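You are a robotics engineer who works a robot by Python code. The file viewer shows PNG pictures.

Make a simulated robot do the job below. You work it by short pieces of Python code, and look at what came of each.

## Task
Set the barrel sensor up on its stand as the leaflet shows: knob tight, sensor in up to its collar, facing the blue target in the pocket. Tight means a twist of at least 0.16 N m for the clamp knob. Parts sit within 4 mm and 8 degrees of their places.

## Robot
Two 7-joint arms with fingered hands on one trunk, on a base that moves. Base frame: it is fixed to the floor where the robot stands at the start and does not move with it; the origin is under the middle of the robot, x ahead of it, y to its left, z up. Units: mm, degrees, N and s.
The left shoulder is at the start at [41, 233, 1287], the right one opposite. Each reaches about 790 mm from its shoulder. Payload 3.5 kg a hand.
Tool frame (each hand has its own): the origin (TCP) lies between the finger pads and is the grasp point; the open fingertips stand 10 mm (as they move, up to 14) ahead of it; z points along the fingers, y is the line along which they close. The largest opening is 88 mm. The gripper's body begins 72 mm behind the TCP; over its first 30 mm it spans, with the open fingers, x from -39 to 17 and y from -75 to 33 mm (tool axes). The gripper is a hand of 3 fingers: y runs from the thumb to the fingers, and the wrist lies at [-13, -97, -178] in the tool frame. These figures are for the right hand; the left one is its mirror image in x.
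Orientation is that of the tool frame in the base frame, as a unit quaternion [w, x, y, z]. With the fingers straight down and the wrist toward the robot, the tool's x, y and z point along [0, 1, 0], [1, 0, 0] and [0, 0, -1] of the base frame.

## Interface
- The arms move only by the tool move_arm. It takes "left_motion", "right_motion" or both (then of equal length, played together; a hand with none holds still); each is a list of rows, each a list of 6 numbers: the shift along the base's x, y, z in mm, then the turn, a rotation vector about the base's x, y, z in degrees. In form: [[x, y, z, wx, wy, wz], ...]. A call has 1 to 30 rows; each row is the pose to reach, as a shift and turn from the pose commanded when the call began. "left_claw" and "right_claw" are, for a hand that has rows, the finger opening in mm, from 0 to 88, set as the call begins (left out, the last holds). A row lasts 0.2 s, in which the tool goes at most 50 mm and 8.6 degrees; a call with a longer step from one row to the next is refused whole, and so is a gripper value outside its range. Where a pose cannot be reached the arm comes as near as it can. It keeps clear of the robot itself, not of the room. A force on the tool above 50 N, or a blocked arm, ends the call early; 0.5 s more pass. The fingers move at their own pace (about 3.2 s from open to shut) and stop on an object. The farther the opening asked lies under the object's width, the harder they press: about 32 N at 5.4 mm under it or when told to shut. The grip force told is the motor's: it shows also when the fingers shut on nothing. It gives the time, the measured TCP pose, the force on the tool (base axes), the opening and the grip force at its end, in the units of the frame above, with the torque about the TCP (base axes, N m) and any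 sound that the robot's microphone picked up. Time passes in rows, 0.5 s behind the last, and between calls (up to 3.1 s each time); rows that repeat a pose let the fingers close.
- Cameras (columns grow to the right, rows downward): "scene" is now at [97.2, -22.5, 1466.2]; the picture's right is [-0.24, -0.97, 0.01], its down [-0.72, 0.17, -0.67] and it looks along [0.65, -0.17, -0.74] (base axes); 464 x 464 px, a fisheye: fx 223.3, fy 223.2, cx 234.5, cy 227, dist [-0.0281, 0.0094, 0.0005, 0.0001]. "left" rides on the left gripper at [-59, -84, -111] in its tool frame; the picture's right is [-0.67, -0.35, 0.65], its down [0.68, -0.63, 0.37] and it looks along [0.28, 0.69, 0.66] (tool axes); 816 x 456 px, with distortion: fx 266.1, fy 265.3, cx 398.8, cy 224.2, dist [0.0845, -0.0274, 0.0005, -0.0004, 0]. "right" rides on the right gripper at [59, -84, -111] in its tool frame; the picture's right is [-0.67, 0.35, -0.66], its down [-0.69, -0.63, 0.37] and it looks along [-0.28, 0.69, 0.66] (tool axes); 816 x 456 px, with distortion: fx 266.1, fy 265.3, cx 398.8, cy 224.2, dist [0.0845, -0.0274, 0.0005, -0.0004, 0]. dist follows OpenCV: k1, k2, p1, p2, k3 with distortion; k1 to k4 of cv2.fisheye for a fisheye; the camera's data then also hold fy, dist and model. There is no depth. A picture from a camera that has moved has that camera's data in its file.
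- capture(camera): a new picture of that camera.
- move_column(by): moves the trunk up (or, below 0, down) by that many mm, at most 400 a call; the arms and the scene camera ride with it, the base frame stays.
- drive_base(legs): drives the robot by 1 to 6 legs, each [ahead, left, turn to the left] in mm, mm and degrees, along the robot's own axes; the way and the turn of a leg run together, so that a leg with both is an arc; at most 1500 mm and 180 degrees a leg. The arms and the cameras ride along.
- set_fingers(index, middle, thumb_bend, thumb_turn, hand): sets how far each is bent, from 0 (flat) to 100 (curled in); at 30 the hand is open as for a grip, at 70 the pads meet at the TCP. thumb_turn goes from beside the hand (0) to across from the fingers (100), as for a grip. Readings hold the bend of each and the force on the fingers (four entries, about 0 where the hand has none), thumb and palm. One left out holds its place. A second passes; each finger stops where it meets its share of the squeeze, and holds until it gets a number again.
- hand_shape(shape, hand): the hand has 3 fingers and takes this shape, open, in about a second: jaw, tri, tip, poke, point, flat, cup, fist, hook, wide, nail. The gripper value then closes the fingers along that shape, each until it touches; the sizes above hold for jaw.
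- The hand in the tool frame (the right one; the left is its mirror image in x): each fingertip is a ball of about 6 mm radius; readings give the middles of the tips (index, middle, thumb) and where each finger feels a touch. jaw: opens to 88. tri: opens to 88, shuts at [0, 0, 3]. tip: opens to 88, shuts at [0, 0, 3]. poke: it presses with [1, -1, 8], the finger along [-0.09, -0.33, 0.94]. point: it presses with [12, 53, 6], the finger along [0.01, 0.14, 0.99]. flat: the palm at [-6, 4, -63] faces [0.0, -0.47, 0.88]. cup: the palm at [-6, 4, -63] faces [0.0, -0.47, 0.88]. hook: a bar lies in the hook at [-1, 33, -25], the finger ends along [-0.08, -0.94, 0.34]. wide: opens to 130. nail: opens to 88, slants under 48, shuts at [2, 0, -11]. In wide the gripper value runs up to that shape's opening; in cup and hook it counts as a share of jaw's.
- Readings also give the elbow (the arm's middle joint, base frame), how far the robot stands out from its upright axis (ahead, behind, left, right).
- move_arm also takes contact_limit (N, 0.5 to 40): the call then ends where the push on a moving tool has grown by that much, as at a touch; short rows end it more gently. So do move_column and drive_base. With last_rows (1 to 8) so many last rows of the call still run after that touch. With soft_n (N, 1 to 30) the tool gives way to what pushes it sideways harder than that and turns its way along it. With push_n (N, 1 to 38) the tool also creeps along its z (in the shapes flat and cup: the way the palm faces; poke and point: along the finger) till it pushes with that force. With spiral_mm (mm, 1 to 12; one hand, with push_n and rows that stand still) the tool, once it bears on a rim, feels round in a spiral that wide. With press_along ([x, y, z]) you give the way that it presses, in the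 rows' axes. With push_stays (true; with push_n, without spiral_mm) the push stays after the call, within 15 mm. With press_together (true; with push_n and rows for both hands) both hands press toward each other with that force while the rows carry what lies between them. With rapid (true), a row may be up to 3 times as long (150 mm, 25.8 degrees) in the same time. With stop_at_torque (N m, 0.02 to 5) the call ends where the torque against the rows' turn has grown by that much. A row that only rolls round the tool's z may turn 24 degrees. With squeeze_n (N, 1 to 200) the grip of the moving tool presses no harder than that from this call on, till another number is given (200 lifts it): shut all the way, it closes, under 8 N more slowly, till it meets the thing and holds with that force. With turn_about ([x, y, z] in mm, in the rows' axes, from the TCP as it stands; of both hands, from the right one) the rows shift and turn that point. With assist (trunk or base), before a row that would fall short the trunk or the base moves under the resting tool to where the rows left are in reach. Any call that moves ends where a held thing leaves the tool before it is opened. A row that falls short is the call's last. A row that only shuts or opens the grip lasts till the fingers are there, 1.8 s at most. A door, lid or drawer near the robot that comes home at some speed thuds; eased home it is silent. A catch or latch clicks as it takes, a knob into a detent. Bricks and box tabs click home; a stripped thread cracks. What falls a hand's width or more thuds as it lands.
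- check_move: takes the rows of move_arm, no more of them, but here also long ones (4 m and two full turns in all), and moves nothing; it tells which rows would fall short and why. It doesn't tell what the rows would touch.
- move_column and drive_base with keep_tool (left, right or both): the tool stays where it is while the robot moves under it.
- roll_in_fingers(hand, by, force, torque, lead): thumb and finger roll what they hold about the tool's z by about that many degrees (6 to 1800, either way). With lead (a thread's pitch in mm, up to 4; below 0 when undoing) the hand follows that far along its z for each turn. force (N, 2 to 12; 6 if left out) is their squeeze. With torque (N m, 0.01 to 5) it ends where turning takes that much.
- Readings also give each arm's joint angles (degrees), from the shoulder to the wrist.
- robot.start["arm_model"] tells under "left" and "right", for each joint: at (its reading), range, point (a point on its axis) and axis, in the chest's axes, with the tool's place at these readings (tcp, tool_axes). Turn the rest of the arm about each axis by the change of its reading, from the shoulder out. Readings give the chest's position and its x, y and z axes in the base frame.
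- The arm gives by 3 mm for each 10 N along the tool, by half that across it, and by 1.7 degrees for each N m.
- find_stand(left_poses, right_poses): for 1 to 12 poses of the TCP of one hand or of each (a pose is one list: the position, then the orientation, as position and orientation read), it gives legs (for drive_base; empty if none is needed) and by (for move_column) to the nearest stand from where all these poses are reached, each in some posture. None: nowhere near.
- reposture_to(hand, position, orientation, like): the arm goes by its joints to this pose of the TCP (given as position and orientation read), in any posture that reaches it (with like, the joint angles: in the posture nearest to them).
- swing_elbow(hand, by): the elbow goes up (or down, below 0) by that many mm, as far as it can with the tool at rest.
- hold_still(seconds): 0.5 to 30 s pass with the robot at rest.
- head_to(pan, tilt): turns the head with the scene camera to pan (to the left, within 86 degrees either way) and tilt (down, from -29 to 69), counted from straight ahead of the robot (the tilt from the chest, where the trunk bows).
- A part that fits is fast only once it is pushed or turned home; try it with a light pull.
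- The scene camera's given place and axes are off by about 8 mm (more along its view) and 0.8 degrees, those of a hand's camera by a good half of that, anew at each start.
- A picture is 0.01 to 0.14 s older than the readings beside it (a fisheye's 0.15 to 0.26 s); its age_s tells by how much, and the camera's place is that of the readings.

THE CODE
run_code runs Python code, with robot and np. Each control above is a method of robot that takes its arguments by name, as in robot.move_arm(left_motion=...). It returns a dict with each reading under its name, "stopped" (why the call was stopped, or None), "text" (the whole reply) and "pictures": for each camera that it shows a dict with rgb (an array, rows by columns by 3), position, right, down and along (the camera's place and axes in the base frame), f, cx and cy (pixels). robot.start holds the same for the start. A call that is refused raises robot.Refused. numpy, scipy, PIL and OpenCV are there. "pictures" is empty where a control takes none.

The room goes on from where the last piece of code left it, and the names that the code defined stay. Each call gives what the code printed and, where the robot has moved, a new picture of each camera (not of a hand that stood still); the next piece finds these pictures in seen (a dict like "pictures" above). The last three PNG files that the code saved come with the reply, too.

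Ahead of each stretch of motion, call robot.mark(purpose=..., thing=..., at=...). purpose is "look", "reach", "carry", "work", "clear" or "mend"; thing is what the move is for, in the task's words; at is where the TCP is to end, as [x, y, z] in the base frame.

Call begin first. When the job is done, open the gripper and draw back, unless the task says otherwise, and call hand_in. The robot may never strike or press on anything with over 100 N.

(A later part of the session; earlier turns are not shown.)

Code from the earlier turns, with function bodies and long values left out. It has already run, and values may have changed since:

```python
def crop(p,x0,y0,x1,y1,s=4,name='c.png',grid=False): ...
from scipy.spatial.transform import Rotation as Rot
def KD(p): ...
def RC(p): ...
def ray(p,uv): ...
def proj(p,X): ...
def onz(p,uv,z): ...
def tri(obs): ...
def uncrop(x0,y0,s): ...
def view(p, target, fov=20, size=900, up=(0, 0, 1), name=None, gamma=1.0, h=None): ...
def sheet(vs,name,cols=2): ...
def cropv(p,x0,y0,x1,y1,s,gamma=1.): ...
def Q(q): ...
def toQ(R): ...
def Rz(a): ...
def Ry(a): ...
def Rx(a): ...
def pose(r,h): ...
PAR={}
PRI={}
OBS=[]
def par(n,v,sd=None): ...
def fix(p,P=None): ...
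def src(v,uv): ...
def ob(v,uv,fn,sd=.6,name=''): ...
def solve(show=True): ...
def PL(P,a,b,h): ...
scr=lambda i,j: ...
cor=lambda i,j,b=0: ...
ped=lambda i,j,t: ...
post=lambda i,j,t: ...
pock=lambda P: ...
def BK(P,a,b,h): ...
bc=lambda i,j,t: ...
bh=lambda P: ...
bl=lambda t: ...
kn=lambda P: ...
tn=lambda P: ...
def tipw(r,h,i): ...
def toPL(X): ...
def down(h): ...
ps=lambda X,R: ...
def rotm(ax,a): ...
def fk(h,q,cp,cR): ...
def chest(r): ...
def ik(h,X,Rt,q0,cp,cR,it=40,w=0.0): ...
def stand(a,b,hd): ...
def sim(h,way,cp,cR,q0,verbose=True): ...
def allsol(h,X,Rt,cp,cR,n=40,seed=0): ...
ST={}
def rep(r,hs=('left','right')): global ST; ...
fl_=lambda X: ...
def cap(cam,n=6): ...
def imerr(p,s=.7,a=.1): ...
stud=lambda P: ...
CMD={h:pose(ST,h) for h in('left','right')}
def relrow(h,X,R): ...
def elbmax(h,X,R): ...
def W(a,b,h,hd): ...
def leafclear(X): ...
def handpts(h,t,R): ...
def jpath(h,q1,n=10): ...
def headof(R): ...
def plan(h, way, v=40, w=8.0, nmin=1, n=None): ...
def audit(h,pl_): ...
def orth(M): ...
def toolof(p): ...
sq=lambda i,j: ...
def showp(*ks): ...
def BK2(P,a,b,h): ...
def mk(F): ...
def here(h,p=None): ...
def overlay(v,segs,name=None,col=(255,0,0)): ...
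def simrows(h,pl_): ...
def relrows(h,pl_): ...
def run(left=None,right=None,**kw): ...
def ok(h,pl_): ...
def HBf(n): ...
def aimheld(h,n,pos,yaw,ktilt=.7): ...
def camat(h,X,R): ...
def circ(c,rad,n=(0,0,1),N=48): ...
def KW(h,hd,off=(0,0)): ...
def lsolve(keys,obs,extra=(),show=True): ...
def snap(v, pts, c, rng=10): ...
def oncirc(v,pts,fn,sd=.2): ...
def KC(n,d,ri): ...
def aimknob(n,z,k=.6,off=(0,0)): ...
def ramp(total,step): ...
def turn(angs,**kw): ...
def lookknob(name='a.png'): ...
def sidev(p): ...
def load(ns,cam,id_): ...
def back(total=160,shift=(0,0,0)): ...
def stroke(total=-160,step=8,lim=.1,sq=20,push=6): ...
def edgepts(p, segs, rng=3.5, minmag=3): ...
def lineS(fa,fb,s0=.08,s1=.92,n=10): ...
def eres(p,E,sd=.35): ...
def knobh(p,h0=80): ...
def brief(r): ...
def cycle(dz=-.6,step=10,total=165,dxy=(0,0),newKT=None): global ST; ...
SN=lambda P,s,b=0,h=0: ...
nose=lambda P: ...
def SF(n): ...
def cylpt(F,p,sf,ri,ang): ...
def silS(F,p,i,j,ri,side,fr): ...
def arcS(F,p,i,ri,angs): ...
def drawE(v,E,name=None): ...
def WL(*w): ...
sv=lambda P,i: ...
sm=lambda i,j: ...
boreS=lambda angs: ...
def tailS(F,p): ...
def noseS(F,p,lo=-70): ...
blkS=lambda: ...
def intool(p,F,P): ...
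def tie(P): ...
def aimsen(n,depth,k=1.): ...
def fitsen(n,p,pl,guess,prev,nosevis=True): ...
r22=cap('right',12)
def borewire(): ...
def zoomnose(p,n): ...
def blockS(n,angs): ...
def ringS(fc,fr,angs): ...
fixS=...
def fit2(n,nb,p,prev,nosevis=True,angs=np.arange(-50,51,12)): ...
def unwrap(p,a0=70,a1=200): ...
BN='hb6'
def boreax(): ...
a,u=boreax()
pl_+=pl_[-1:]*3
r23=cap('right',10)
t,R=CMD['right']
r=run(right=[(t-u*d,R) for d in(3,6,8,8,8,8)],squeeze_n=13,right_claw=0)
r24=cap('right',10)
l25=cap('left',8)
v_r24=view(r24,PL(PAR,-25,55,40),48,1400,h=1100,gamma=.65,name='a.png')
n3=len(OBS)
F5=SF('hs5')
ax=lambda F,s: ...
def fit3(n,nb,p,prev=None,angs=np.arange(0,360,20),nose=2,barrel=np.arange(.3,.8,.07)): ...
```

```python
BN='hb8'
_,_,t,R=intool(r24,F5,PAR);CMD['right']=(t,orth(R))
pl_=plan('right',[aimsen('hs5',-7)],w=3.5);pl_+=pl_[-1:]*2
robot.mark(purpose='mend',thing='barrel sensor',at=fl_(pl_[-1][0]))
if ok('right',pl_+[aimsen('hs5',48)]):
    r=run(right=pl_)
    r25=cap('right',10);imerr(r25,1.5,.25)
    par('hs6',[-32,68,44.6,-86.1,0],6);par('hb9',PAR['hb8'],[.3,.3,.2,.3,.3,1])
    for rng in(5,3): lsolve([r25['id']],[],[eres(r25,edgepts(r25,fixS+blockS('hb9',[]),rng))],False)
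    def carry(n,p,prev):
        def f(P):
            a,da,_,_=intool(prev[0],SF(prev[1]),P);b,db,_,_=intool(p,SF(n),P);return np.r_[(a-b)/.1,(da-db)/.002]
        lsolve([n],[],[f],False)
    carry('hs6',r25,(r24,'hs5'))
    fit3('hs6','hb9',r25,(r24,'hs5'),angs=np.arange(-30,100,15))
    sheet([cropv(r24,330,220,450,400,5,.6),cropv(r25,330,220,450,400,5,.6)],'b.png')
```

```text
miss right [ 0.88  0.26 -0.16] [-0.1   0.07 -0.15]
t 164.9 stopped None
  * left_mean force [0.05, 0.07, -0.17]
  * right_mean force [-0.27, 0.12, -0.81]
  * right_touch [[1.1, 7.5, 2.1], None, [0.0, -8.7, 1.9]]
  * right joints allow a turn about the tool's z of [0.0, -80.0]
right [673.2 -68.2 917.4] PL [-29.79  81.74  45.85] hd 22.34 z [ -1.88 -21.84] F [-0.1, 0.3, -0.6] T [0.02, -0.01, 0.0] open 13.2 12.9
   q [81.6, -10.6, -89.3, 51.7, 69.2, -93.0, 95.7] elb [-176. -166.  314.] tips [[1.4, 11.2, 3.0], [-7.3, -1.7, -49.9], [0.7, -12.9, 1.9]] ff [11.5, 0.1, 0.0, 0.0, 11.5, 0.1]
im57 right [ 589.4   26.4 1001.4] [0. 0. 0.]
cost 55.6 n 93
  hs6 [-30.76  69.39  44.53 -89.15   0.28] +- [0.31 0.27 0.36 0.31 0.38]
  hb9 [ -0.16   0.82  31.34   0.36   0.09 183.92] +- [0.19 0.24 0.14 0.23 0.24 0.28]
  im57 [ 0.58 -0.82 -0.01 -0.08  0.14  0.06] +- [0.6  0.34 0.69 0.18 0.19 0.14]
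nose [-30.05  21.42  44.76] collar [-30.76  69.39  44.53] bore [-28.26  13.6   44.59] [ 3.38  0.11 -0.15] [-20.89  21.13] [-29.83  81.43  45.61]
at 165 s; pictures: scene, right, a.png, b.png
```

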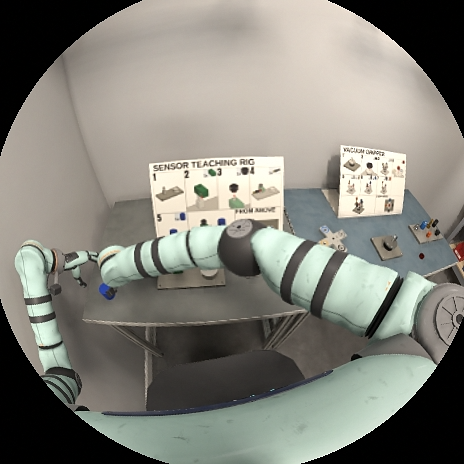

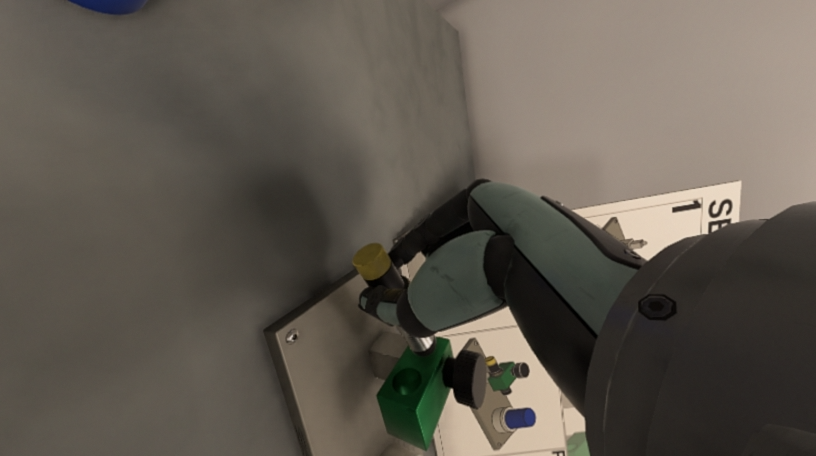

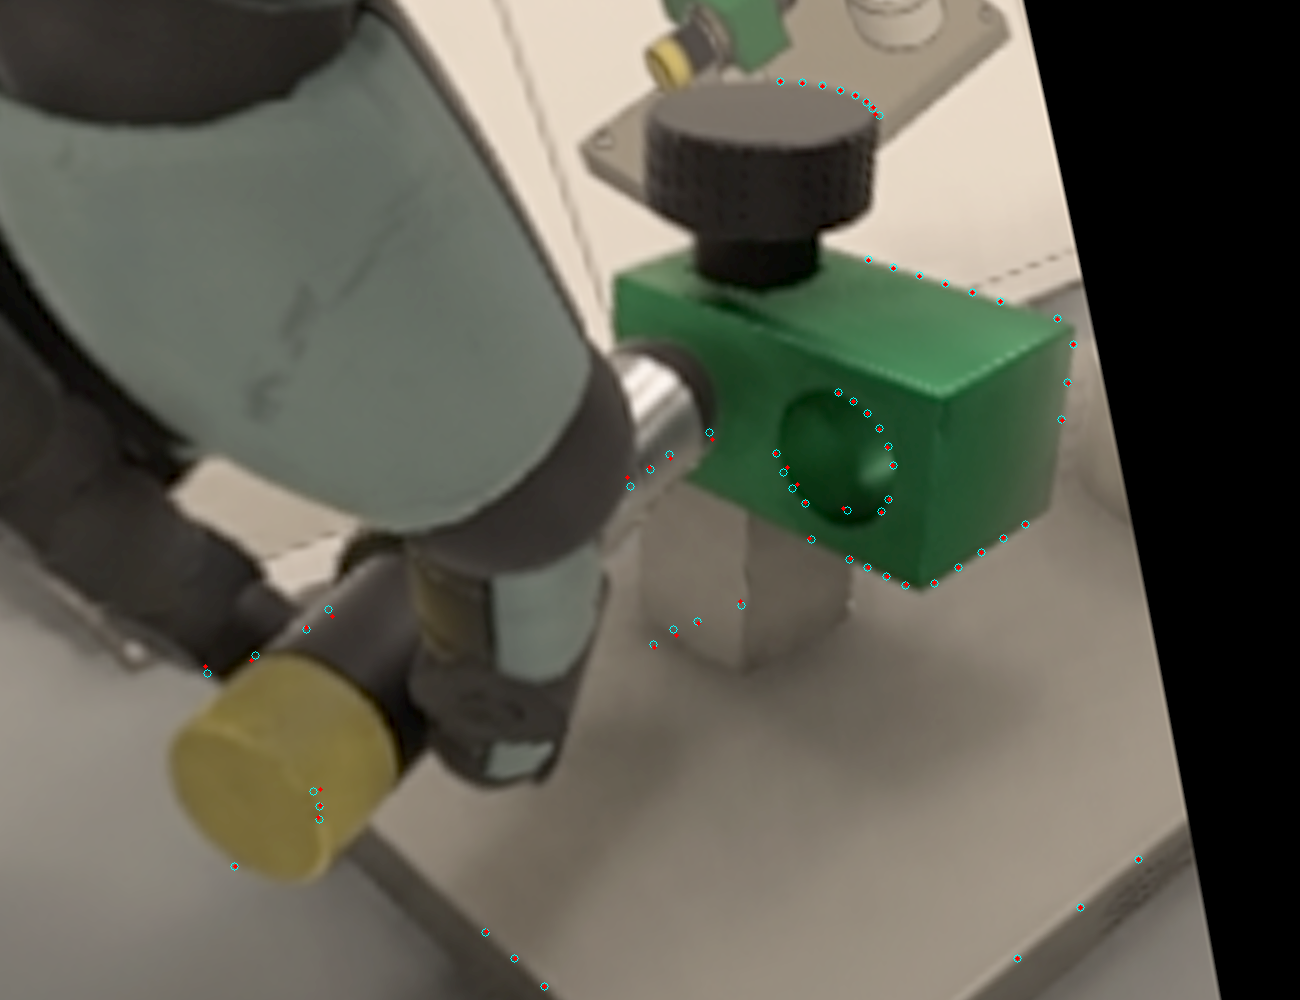

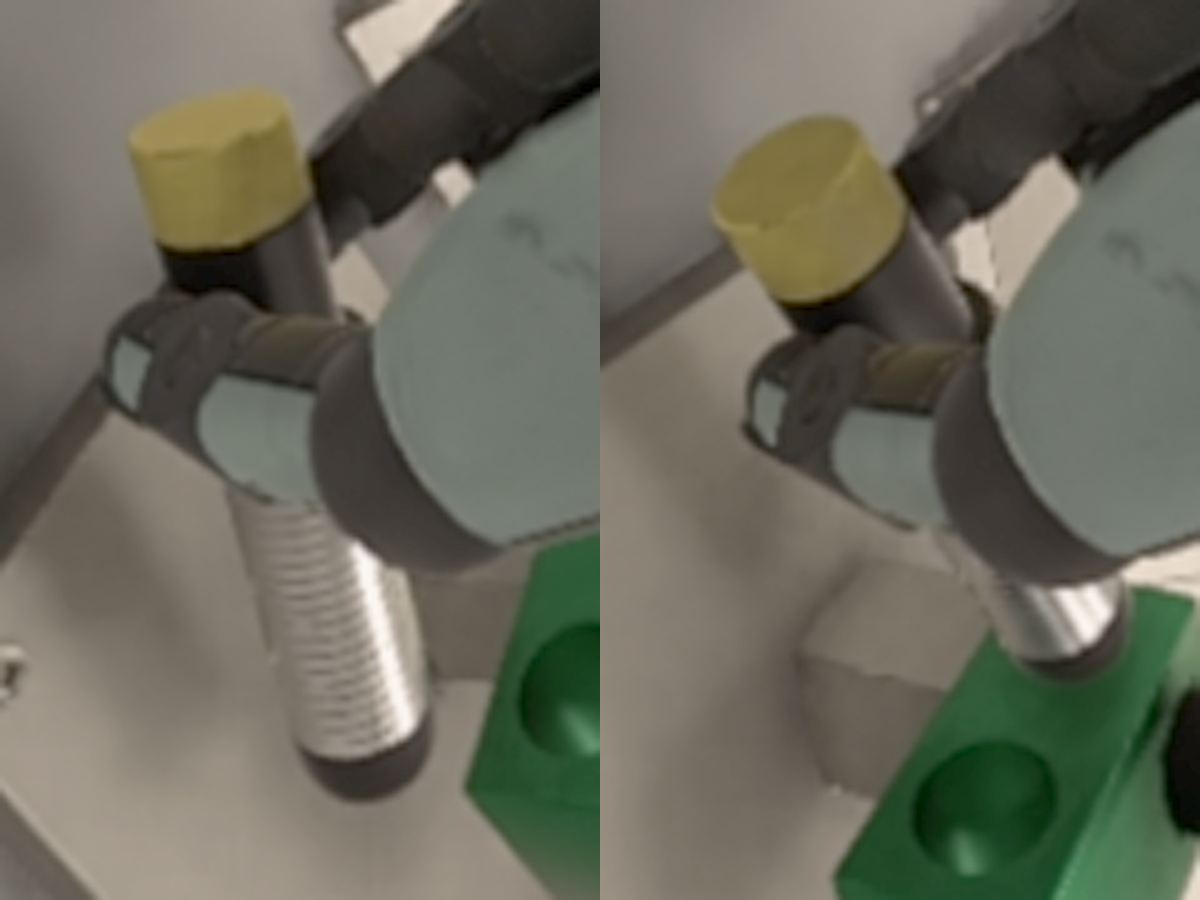

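```python
def initfrom(n,p,tail,band,guess=[1.5,0,0]):
    n3=len(OBS);Fn=SF(n);ob(p,tail,ax(Fn,-36),1);ob(p,band,ax(Fn,39.3),1);PRI[n]=(PAR[n].copy(),np.array(30.))
    lsolve([n],OBS[n3:],[lambda P:(intool(p,Fn,P)[0]-guess)/[2,.7,1]],False);del OBS[n3:]
U5=uncrop(330,220,5)
initfrom('hs6',r25,U5(188,173),U5(460,618))
def fit3(n,nb,p,prev=None,angs=np.arange(0,360,20),nose=2,barrel=np.arange(.3,.8,.07),guess=[1.5,-.5,0]):
    Fn=SF(n)
    def tie2(P):
        b,db,_,_=intool(p,Fn,P)
        if prev is None: return (b-guess)/[2,.5,.5]
        a,da,_,_=intool(prev[0],SF(prev[1]),P);return np.r_[(a-b)/[.8,.3,.3],(da-db)[1:]/.05]
    for rng in(4,2.5,2):
        sg=tailS(Fn,p)+(arcS(Fn,p,0,4,np.arange(-50,51,12)) if nose>1 else [])+(arcS(Fn,p,5,0,np.arange(-70,71,14)) if nose else [])+silS(Fn,p,4,0,0,1,barrel)
        Ea=edgepts(p,sg+blockS(nb,angs),rng)+edgepts(p,fixS,2)
        lsolve([n,nb,p['id']],[],[eres(p,Ea),tie2],rng==2)
    o,d=Fn(PAR);bo=mk(HBf(nb))[2];it=intool(p,Fn,PAR);print('nose',toPL(o+d*PAR['sd'][0]),'collar',toPL(o),'bore',toPL(bo(-1)(PAR)),it[0],np.degrees(it[1][1:]),toPL(it[2]))
    drawE(view(p,(o+bo(-1)(PAR))/2,46,1300,h=1000,gamma=.65),Ea,'a.png')
fit3('hs6','hb9',r25,barrel=[.5,.6,.7])
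```

```text
cost 43.4 n 127
  hs6 [-24.26  67.33  46.47 -68.3    3.97] +- [0.3  0.22 0.34 0.2  0.24]
  hb9 [ -0.22   0.88  31.36   0.41   0.12 183.77] +- [0.19 0.24 0.14 0.22 0.24 0.3 ]
  im57 [ 0.6  -0.76 -0.23 -0.13  0.12  0.04] +- [0.59 0.34 0.69 0.19 0.18 0.14]
nose [-6.57 22.86 49.79] collar [-24.26  67.33  46.47] bore [-28.28  13.73  44.63] [-0.11 -0.06  0.12] [-0.73 18.26] [-29.79  81.39  45.5 ]
at 165 s; pictures: a.png
```

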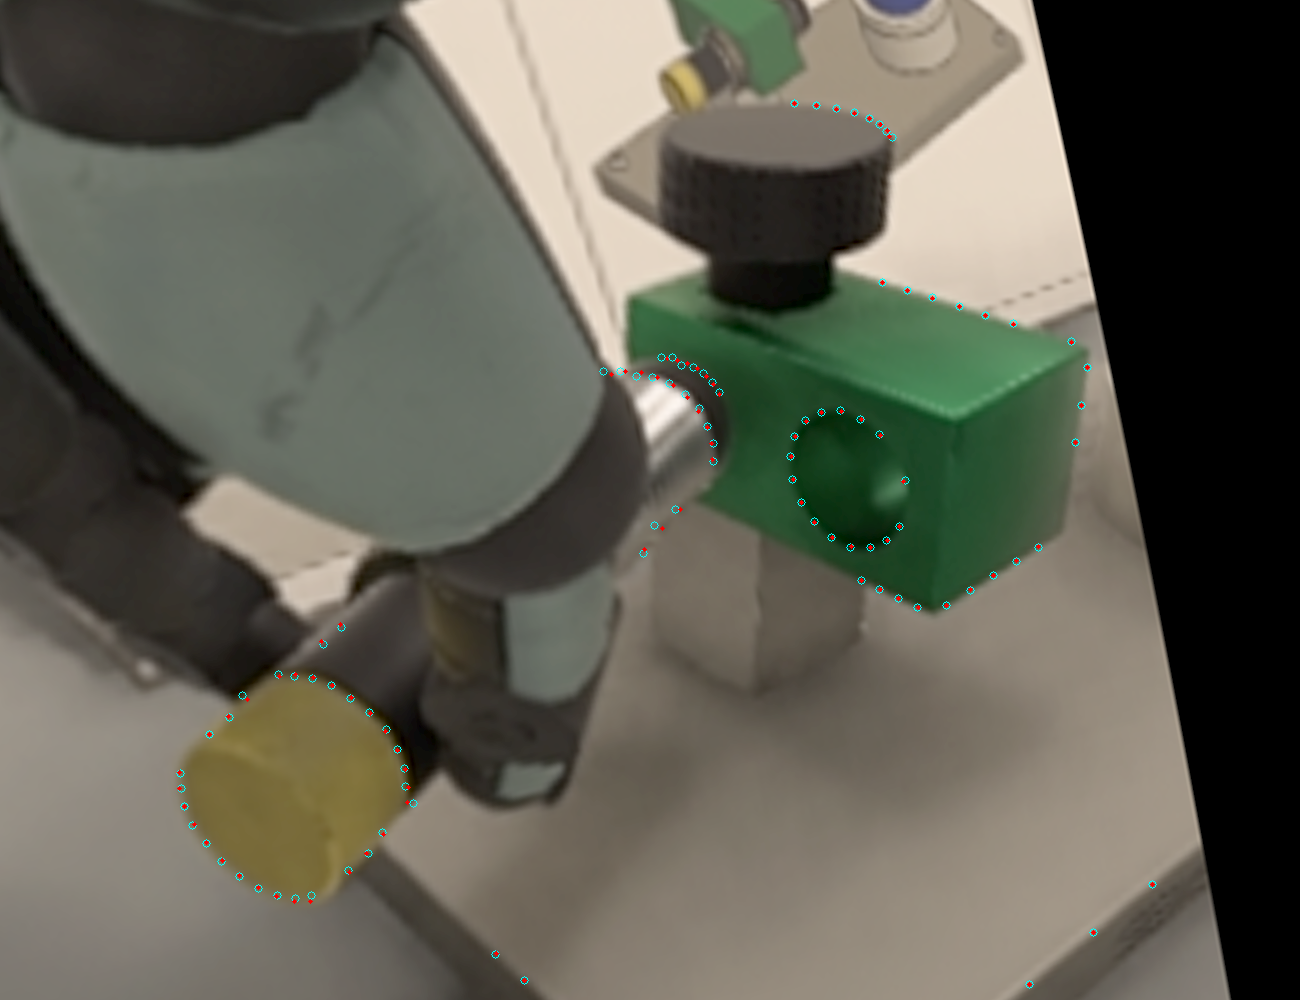

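```python
BN='hb9'
_,_,t,R=intool(r25,SF('hs6'),PAR);CMD['right']=(t,orth(R))
pl_=plan('right',[aimsen('hs6',-5)],w=3.5);pl_+=pl_[-1:]*3
if ok('right',pl_+[aimsen('hs6',48)]):
    r=run(right=pl_)
    r26=cap('right',10);imerr(r26,1.5,.25)
    par('hs7',[-32,68,44.6,-86.1,0],6);par('hb10',PAR['hb9'],[.3,.3,.2,.3,.3,1])
    for rng in(5,3): lsolve([r26['id']],[],[eres(r26,edgepts(r26,fixS+blockS('hb10',[]),rng))],False)
    carry('hs7',r26,(r25,'hs6'))
    fit3('hs7','hb10',r26,(r25,'hs6'),angs=np.arange(-30,100,15),barrel=[.5,.6,.7])
    sheet([cropv(r25,330,220,450,400,5,.6),cropv(r26,330,220,450,400,5,.6)],'b.png')
```

```text
right hand would fall short: row 5, 6, 7, 8, 9 (row 5: the arm would meet the robot's body; short by 1.0 mm and 4.0 degrees; another posture of the arm reaches the last pose; with assist the robot looks for a place from which the rows are in reach)
right fingertips at the last pose, as now bent (base frame): [[666.0, -119.0, 913.0], [658.0, -107.0, 966.0], [643.0, -113.0, 915.0]]
at 165 s; pictures: scene
```

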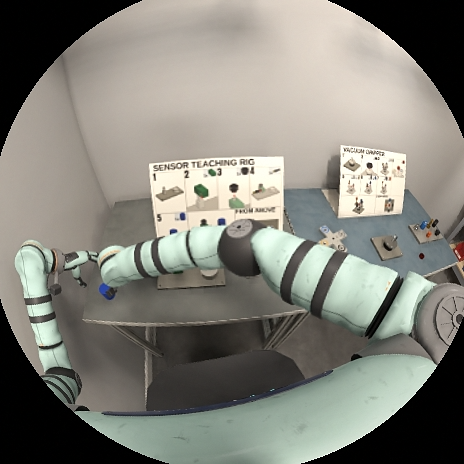

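```python
rows=relrows('right',pl_)
for sh in([0,0,-92],[0,0,80],[-40,20,0]):
    print(sh,robot.check_move(right_motion=rows,left_motion=[sh+[0,0,0]]*len(rows))['text'].split('\n')[0])
simrows('right',pl_[:8])
for dy,dp in [(-1,0),(-3,0),(-2,0)]:
    X,R_=aimsen('hs6',dy); print(dy,robot.check_move(right_motion=relrows('right',plan('right',[(X,R_)],w=3.5)))['text'].split('\n')[0])
a,u=boreax()
for roll in(-15,-8,8,15):
    X,R_=aimsen('hs6',-5);M=Rot.from_rotvec(np.radians(roll)*u).as_matrix(); X=a+M@(X-a);R_=M@R_
    print('roll',roll,toPL(X+R_@[-13,-97,-178]),robot.check_move(right_motion=relrows('right',plan('right',[(X,R_)],w=3.5)))['text'].split('\n')[0])
```

```text
[0, 0, -92] right hand would fall short: row 5, 6, 7, 8, 9 (row 5: the arm would meet the robot's body; short by 1.0 mm and 5.0 degrees; the last pose is in reach with the trunk moved by -100.0 mm; with assist the robot looks for a place from which the rows are in reach)
[0, 0, 80] right hand would fall short: row 5, 6, 7, 8, 9 (row 5: the arm would meet the robot's body; short by 1.0 mm and 5.0 degrees; the last pose is in reach with the trunk moved by -100.0 mm; with assist the robot looks for a place from which the rows are in reach)
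[-40, 20, 0] right hand would fall short: row 5, 6, 7, 8, 9 (row 5: the arm would meet the robot's body; short by 1.0 mm and 4.0 degrees; the last pose is in reach with the trunk moved by -100.0 mm; with assist the robot looks for a place from which the rows are in reach)
[-30.  81.  45.] [ 81. -11. -89.  50.  69. -93.  96.] e 0.0 sv 1.01 [-180. -165.  314.]
[-31.  81.  45.] [ 81. -12. -89.  48.  70. -95.  99.] e 0.0 sv 0.96 [-184. -161.  313.]
[-31.  82.  45.] [ 81. -13. -88.  46.  71. -96. 102.] e 0.0 sv 0.90 [-188. -156.  312.]
[-32.  82.  45.] [ 81. -15. -87.  44.  72. -97. 105.] e 0.0 sv 0.83 [-193. -151.  311.]
[-33.  82.  45.] [ 81. -16. -87.  41.  73. -99. 107.] e 0.0 sv 0.76 [-197. -147.  311.]
[-33.  82.  45.] [ 81. -16. -86.  40.  74. -99. 108.] e 0.1 sv 0.73 [-200. -144.  311.]
[-33.  82.  45.] [ 81. -16. -87.  40.  74. -99. 108.] e 0.1 sv 0.73 [-200. -144.  311.]
[-33.  82.  45.] [ 81. -16. -87.  40.  74. -99. 108.] e 0.1 sv 0.73 [-200. -144.  311.]
-1 right hand would fall short: row 6 (row 6: the arm would meet the robot's body; short by 1.0 mm and 3.0 degrees; the last pose is in reach with the trunk moved by -50.0 mm; with assist the robot looks for a place from which the rows are in reach)
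-3 right hand would fall short: row 5, 6 (row 5: the arm would meet the robot's body; short by 1.0 mm and 3.0 degrees; the last pose is in reach with the trunk moved by -100.0 mm; with assist the robot looks for a place from which the rows are in reach)
-2 right hand would fall short: row 6 (row 6: the arm would meet the robot's body; short by 1.0 mm and 4.0 degrees; the last pose is in reach with the trunk moved by -50.0 mm; with assist the robot looks for a place from which the rows are in reach)
roll -15 [-77.88 121.73 238.73] right hand would fall short: row 5, 6, 7, 8 (row 5: the arm would meet the robot's body; short by 1.0 mm and 6.0 degrees; the last pose is in reach with the trunk moved by -150.0 mm; with assist the robot looks for a place from which the rows are in reach)
roll -8 [-101.17  120.2   232.11] right hand would fall short: row 5, 6, 7 (row 5: the arm would meet the robot's body; short by 1.0 mm and 5.0 degrees; the last pose is in reach with the trunk moved by -100.0 mm; with assist the robot looks for a place from which the rows are in reach)
roll 8 [-150.2   116.97  206.73] right hand would fall short: row 6, 7 (row 6: the arm would meet the robot's body; short by 1.0 mm and 3.0 degrees; the last pose is in reach with the trunk moved by -50.0 mm; with assist the robot looks for a place from which the rows are in reach)
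roll 15 [-169.05  115.73  191.52] right hand would fall short: row 7, 8 (row 7: the arm would meet the robot's body; short by 1.0 mm and 4.0 degrees; the last pose is in reach with the trunk moved by -50.0 mm; with assist the robot looks for a place from which the rows are in reach)
at 165 s; pictures: scene
```

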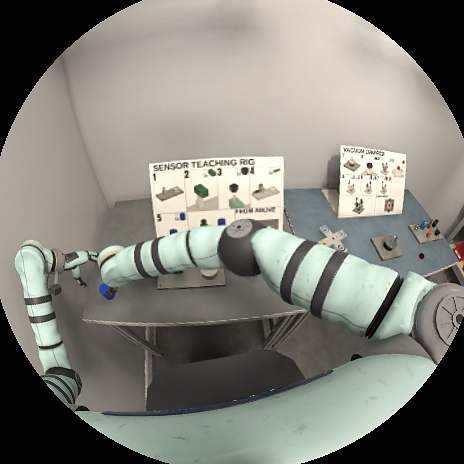

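```python
cp,cR=chest(ST);o=np.r_[ST['robot x, y, heading'][:2],0];M=Rz(6)
for h,(X,R_) in(('right',pl_[-1]),('left',pose(ST,'left'))):
    q,e,pts,sv_=ik(h,X,R_,ST[h+'_joint angles'],o+M@(cp-o),M@cR);print(h,q,e,toPL(pts[3]))
r=robot.drive_base(legs=[[0,0,6]],keep_tool='both');rep(r);print(r['robot x, y, heading'])
r26=cap('right',10);imerr(r26,2.5,.3)
def measure(p,n,nb,prev,nbprev,angs,barrel=[.5,.6,.7],nose=2):
    par(n,PAR[prev[1]],20);par(nb,PAR[nbprev],[.3,.3,.2,.3,.3,1.5])
    for rng in(6,4,3): lsolve([p['id']],[],[eres(p,edgepts(p,fixS+blockS(nb,[]),rng))],False)
    carry(n,p,prev); fit3(n,nb,p,prev,angs=angs,barrel=barrel,nose=nose)
    sheet([cropv(prev[0],330,220,450,400,5,.6),cropv(p,330,220,450,400,5,.6)],'b.png')
measure(r26,'hs7','hb10',(r25,'hs6'),'hb9',np.arange(0,360,20))
```

```text
right [  79.3    -6.84  -86.12   51.45   76.5  -105.8   117.03] 0.016967058683226458 [-162.2  -152.3   309.43]
left [  22.08   21.31    8.91  104.81   88.24 -119.77    5.63] 4.900852085605092e-06 [-400.89  254.15  140.42]
t 166.4 stopped None
  * right_touch [[0.6, 7.6, 2.5], None, [-0.3, -9.2, 1.4]]
left [674.5  99.  981. ] PL [-86.49 239.04 109.45] hd -35.43 z [0. 0.] F [-0.3, -0.8, -0.1] T [0.03, 0.04, 0.02] open 62.1 0.0
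   q [22.0, 21.6, 9.1, 105.5, 88.9, -120.6, 6.4] elb [-401.  253.  140.] tips [[-5.0, 37.1, 3.8], [9.9, 36.2, 2.9], [0.1, -38.2, 2.1]] ff [0.1, 0.0, 0.0, 0.1, 0.1, 0.1]
right [673.3 -68.6 918.4] PL [-29.56  81.4   46.85] hd 22.51 z [ -1.76 -22.06] F [-0.1, 1.0, -0.4] T [0.03, 0.01, -0.02] open 13.2 12.8
   q [80.8, -2.3, -90.2, 60.8, 71.9, -98.0, 103.1] elb [-146. -171.  318.] tips [[1.4, 11.2, 3.0], [-7.3, -1.7, -49.9], [0.7, -12.9, 1.9]] ff [11.5, 0.0, 0.1, 0.0, 11.6, 0.0]
[186.0, -106.1, -6.9]
im58 right [589.7  25.5 999.9] [0. 0. 0.]
cost 39.5 n 129
  hs7 [-24.34  67.02  46.39 -68.     3.99] +- [0.27 0.2  0.36 0.19 0.26]
  hb10 [ -0.25   0.99  31.4    0.28   0.18 183.85] +- [0.18 0.23 0.14 0.23 0.24 0.3 ]
  im58 [-0.14  0.15  0.98 -0.17  0.2   0.05] +- [0.7  0.4  0.82 0.22 0.21 0.16]
nose [-6.41 22.64 49.73] collar [-24.34  67.02  46.39] bore [-28.32  13.82  44.67] [-0.17 -0.02  0.26] [-0.57 18.48] [-30.01  81.14  45.52]
at 166 s; pictures: scene, a.png, b.png
```

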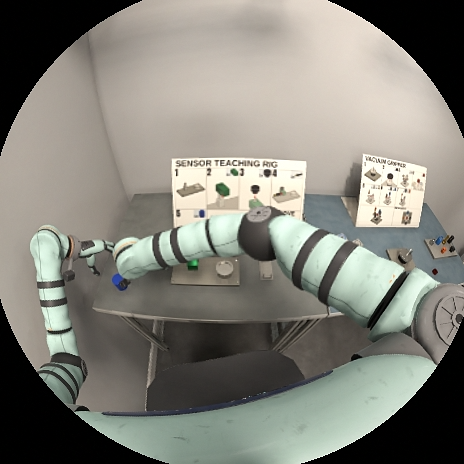

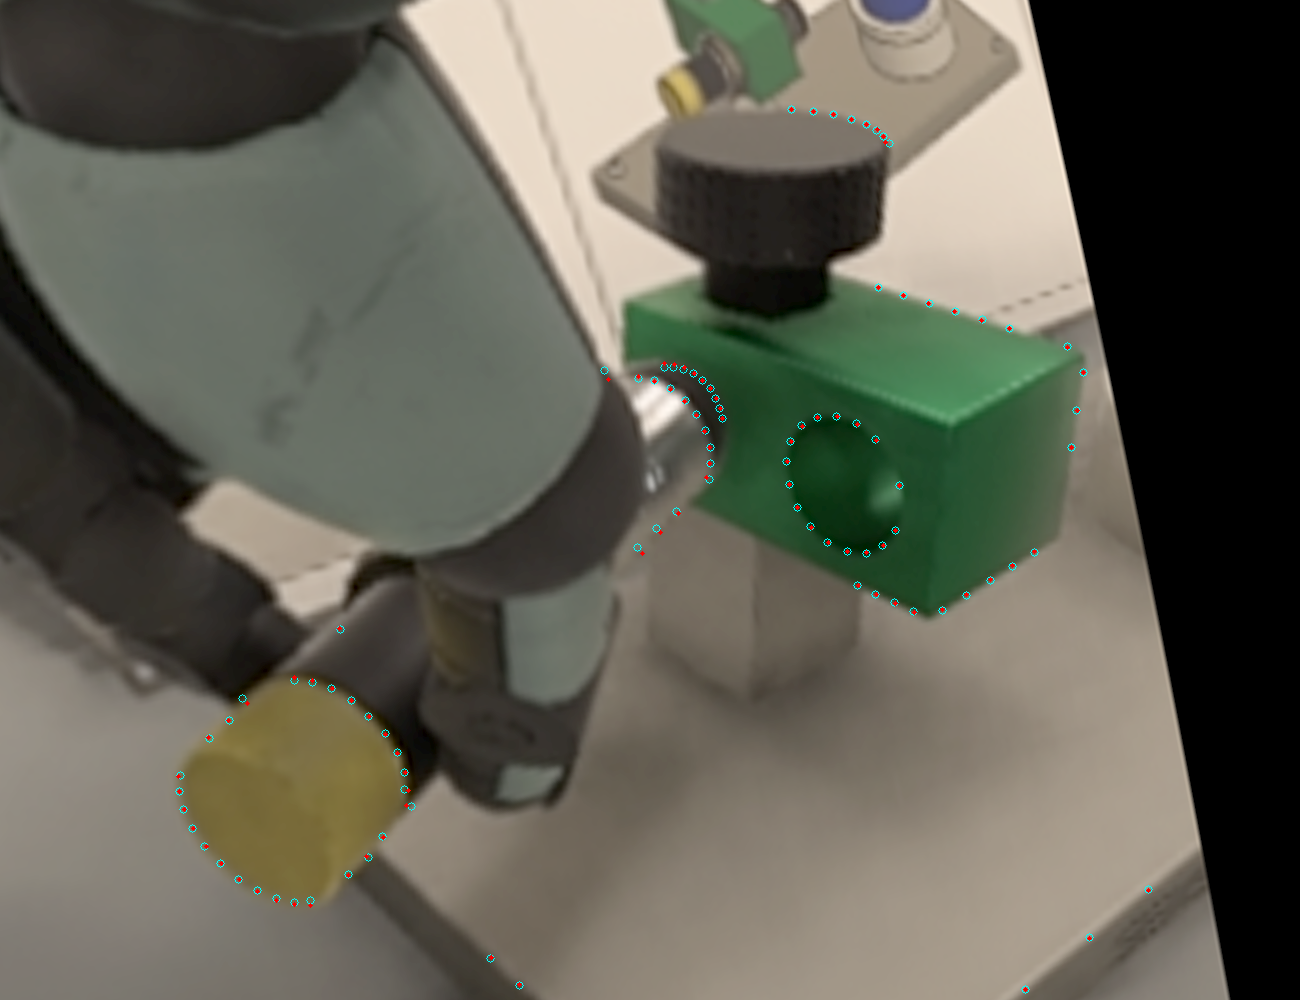

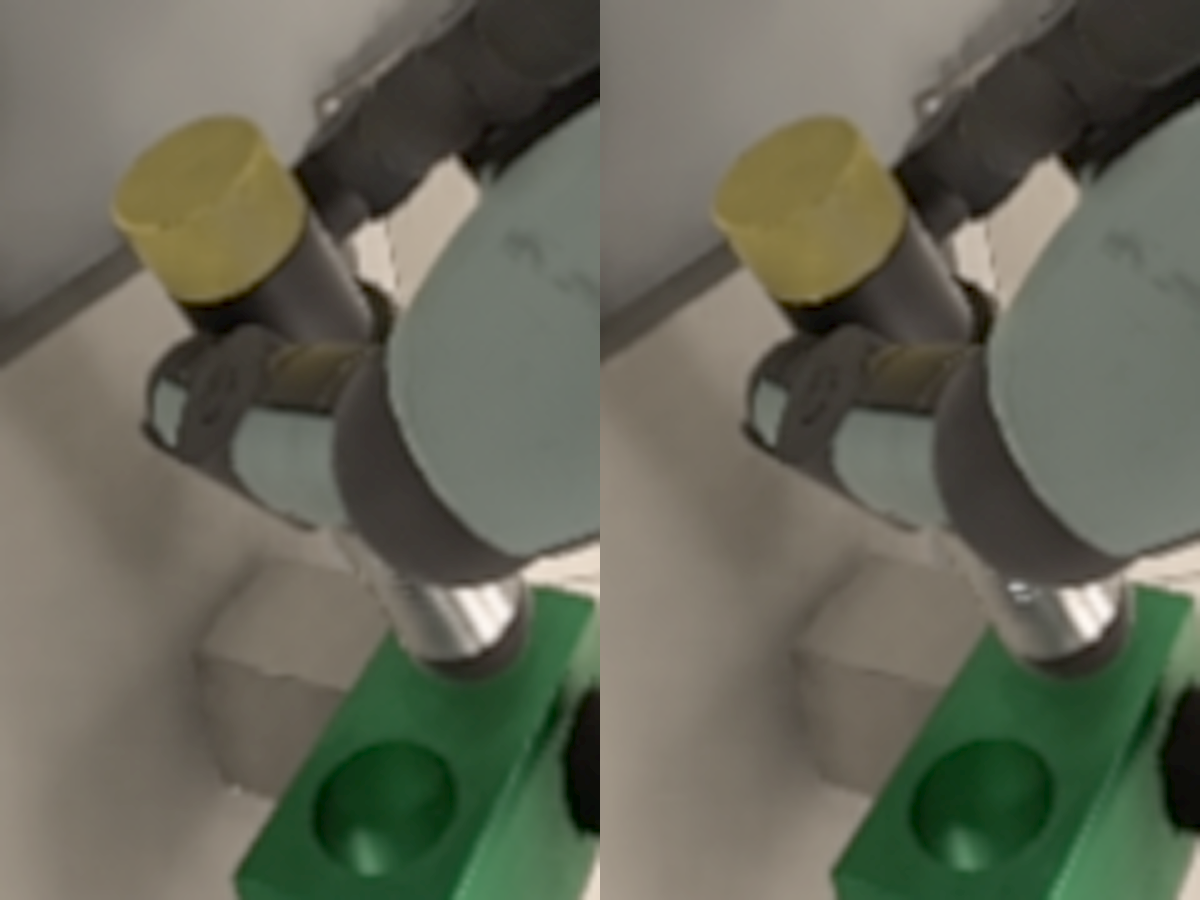

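```python
BN='hb10'
_,_,t,R=intool(r26,SF('hs7'),PAR);CMD['right']=(t,orth(R))
pl_=plan('right',[aimsen('hs7',-3.5)],w=3.5);pl_+=pl_[-1:]*3
if ok('right',pl_+[aimsen('hs7',48)]):
    robot.mark(purpose='carry',thing='barrel sensor',at=fl_(aimsen('hs7',48)[0]))
    r=run(right=pl_)
    r27=cap('right',10);imerr(r27,1.5,.25)
    measure(r27,'hs8','hb11',(r26,'hs7'),'hb10',np.arange(-20,100,12))
```

```text
miss right [-0.2   0.43 -0.23] [ 0.08 -0.31 -0.14]
t 168.5 stopped None
  * left_mean force [0.0, -0.14, -0.13]
  * right_mean force [-0.35, 0.0, -0.52]
  * right_touch [[0.6, 7.8, 2.1], None, [-0.3, -9.0, 2.7]]
  * right joints allow a turn about the tool's z of [10.0, -110.0]
right [669.4 -67.9 916.1] PL [-33.46  80.7   44.55] hd 4.60 z [ -6.83 -17.16] F [-0.3, 0.6, -1.6] T [-0.01, -0.01, -0.01] open 13.2 13.2
   q [80.0, -6.8, -86.7, 52.2, 77.5, -106.5, 118.1] elb [-163. -154.  313.] tips [[1.4, 11.2, 3.0], [-7.3, -1.7, -49.9], [0.7, -12.9, 1.9]] ff [11.5, 0.0, 0.1, 0.0, 11.6, 0.1]
im59 right [ 617.    40.5 1005.4] [0. 0. 0.]
cost 39.7 n 132
  hs8 [-31.96  64.62  45.68 -85.96   0.  ] +- [0.2  0.25 0.31 0.16 0.17]
  hb11 [ -0.33   0.89  31.43   0.27   0.06 183.83] +- [0.17 0.26 0.15 0.23 0.25 0.32]
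  im59 [-0.66  0.27  1.22  0.17 -0.12 -0.02] +- [0.5  0.19 0.56 0.11 0.15 0.1 ]
nose [-28.58  16.76  45.69] collar [-31.96  64.62  45.68] bore [-28.42  13.74  44.64] [-0.12 -0.11  0.17] [-0.55 18.33] [-32.92  79.76  45.81]
at 169 s; pictures: scene, right, a.png, b.png
```

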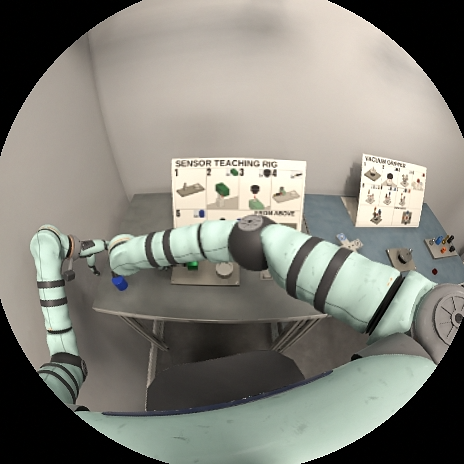

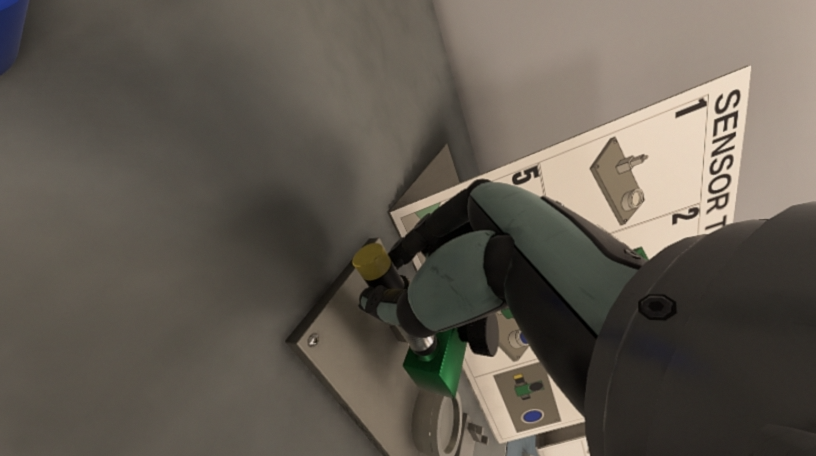

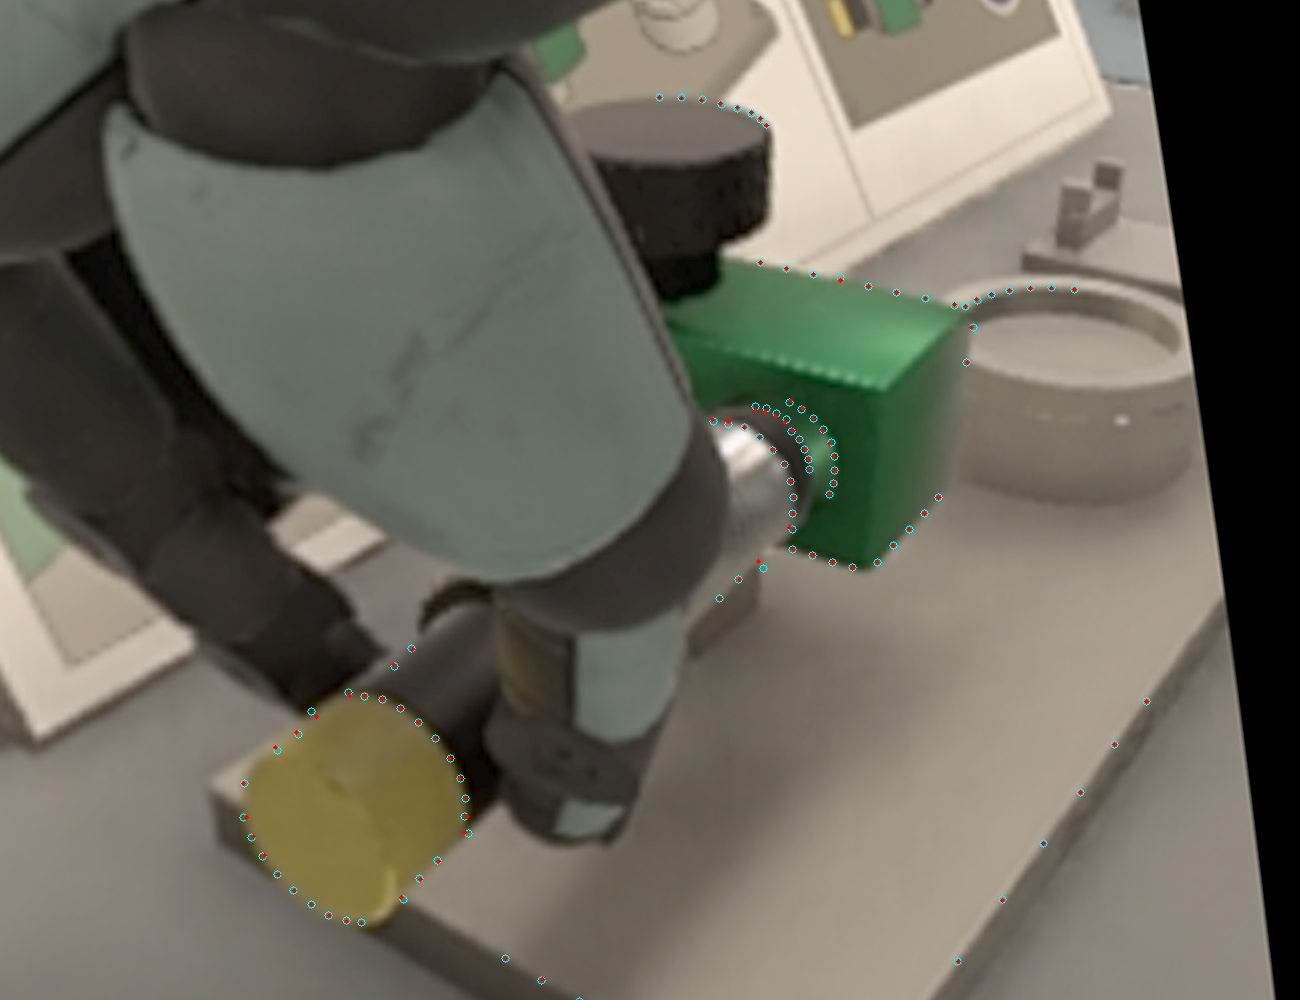

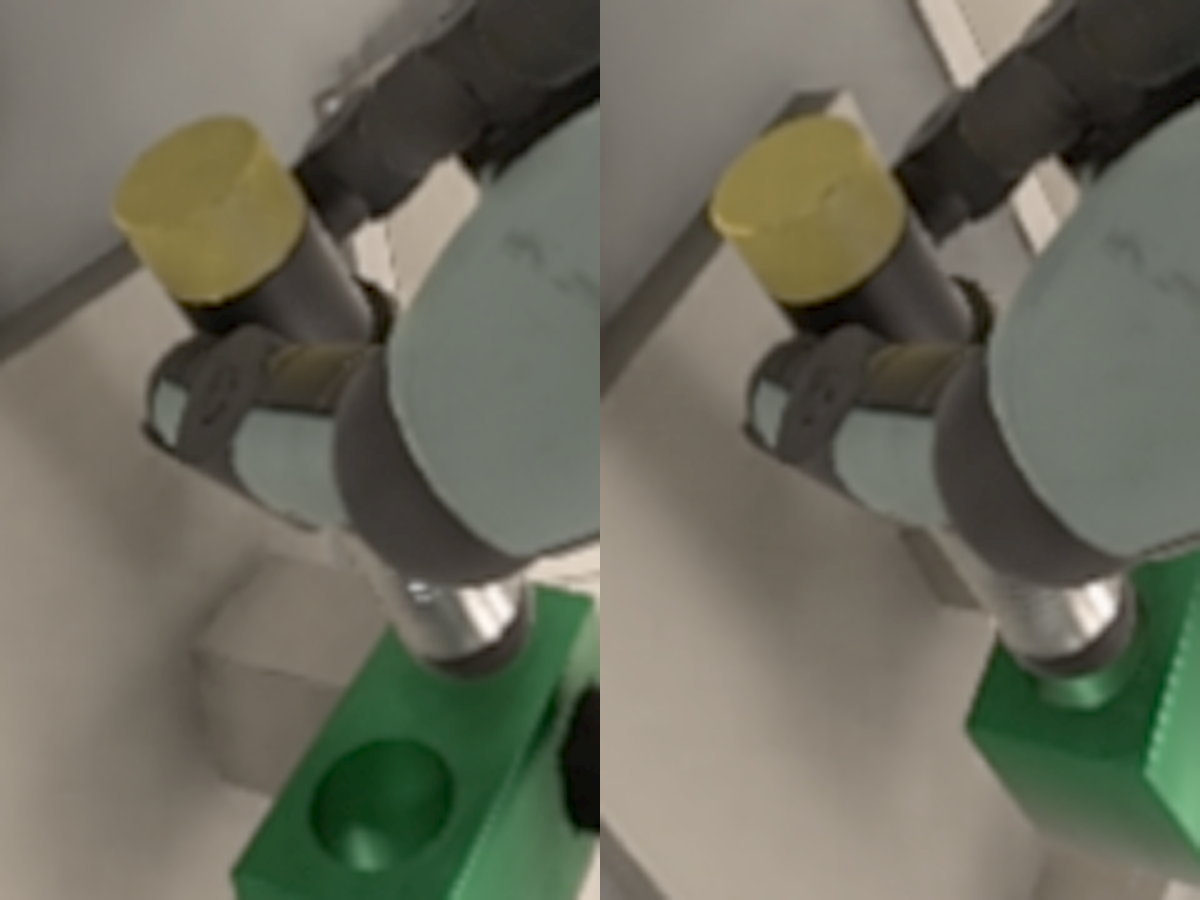

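```python
BN='hb11'
pl_=[aimsen('hs8',d) for d in(-2.6,-2,-1,0,1,2,3,4.5,6,7.5,9,11,13,16,19,22)]
INS=lambda d,X0=pl_[3][0],R0=pl_[3][1],u=boreax()[1]:(X0+u*d,R0)
r=run(right=pl_,contact_limit=3)
r28=cap('right',8);imerr(r28,1.5,.25);print(toPL(toolof(r28)[0]),toPL(INS(0)[0]))
measure(r28,'hs9','hb12',(r27,'hs8'),'hb11',[],barrel=[],nose=0)
```

```text
miss right [ 1.18  1.09 -0.49] [ 0.09 -0.33  0.01]
t 172.2 stopped None
  * right_touch [[1.2, 7.7, 1.9], None, [0.1, -8.8, 2.4]]
  * right joints allow a turn about the tool's z of [20.0, -110.0]
right [663.9 -91.3 914.8] PL [-30.51  56.85  43.25] hd 4.53 z [ -6.83 -17.14] F [-0.1, 0.7, 0.4] T [0.06, 0.01, -0.03] open 13.0 13.2
   q [78.6, -1.0, -87.3, 61.3, 78.1, -109.3, 122.3] elb [-141. -181.  310.] tips [[1.4, 11.2, 3.0], [-7.3, -1.7, -49.9], [0.0, -12.7, 1.8]] ff [11.5, 0.1, 0.0, 0.0, 12.1, 0.0]
im60 right [ 611.1   19.  1004.9] [0. 0. 0.]
[-30.44  57.48  43.98] [-32.71  77.37  43.74]
cost 42.5 n 104
  hs9 [-30.09  40.41  43.65 -86.06   0.31] +- [0.4  0.22 0.42 0.66 0.71]
  hb12 [ -0.15   1.03  31.42   0.23   0.09 184.18] +- [0.18 0.26 0.15 0.27 0.26 0.49]
  im60 [-1.4  -1.2  -0.54 -0.   -0.01  0.03] +- [0.45 0.19 0.51 0.11 0.15 0.1 ]
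nose [-26.8   -7.45  43.9 ] collar [-30.09  40.41  43.65] bore [-28.31  13.72  44.64] [-0.56  0.1   0.06] [-0.69 18.05] [-31.28  55.92  43.45]
at 172 s; pictures: scene, right, a.png, b.png
```

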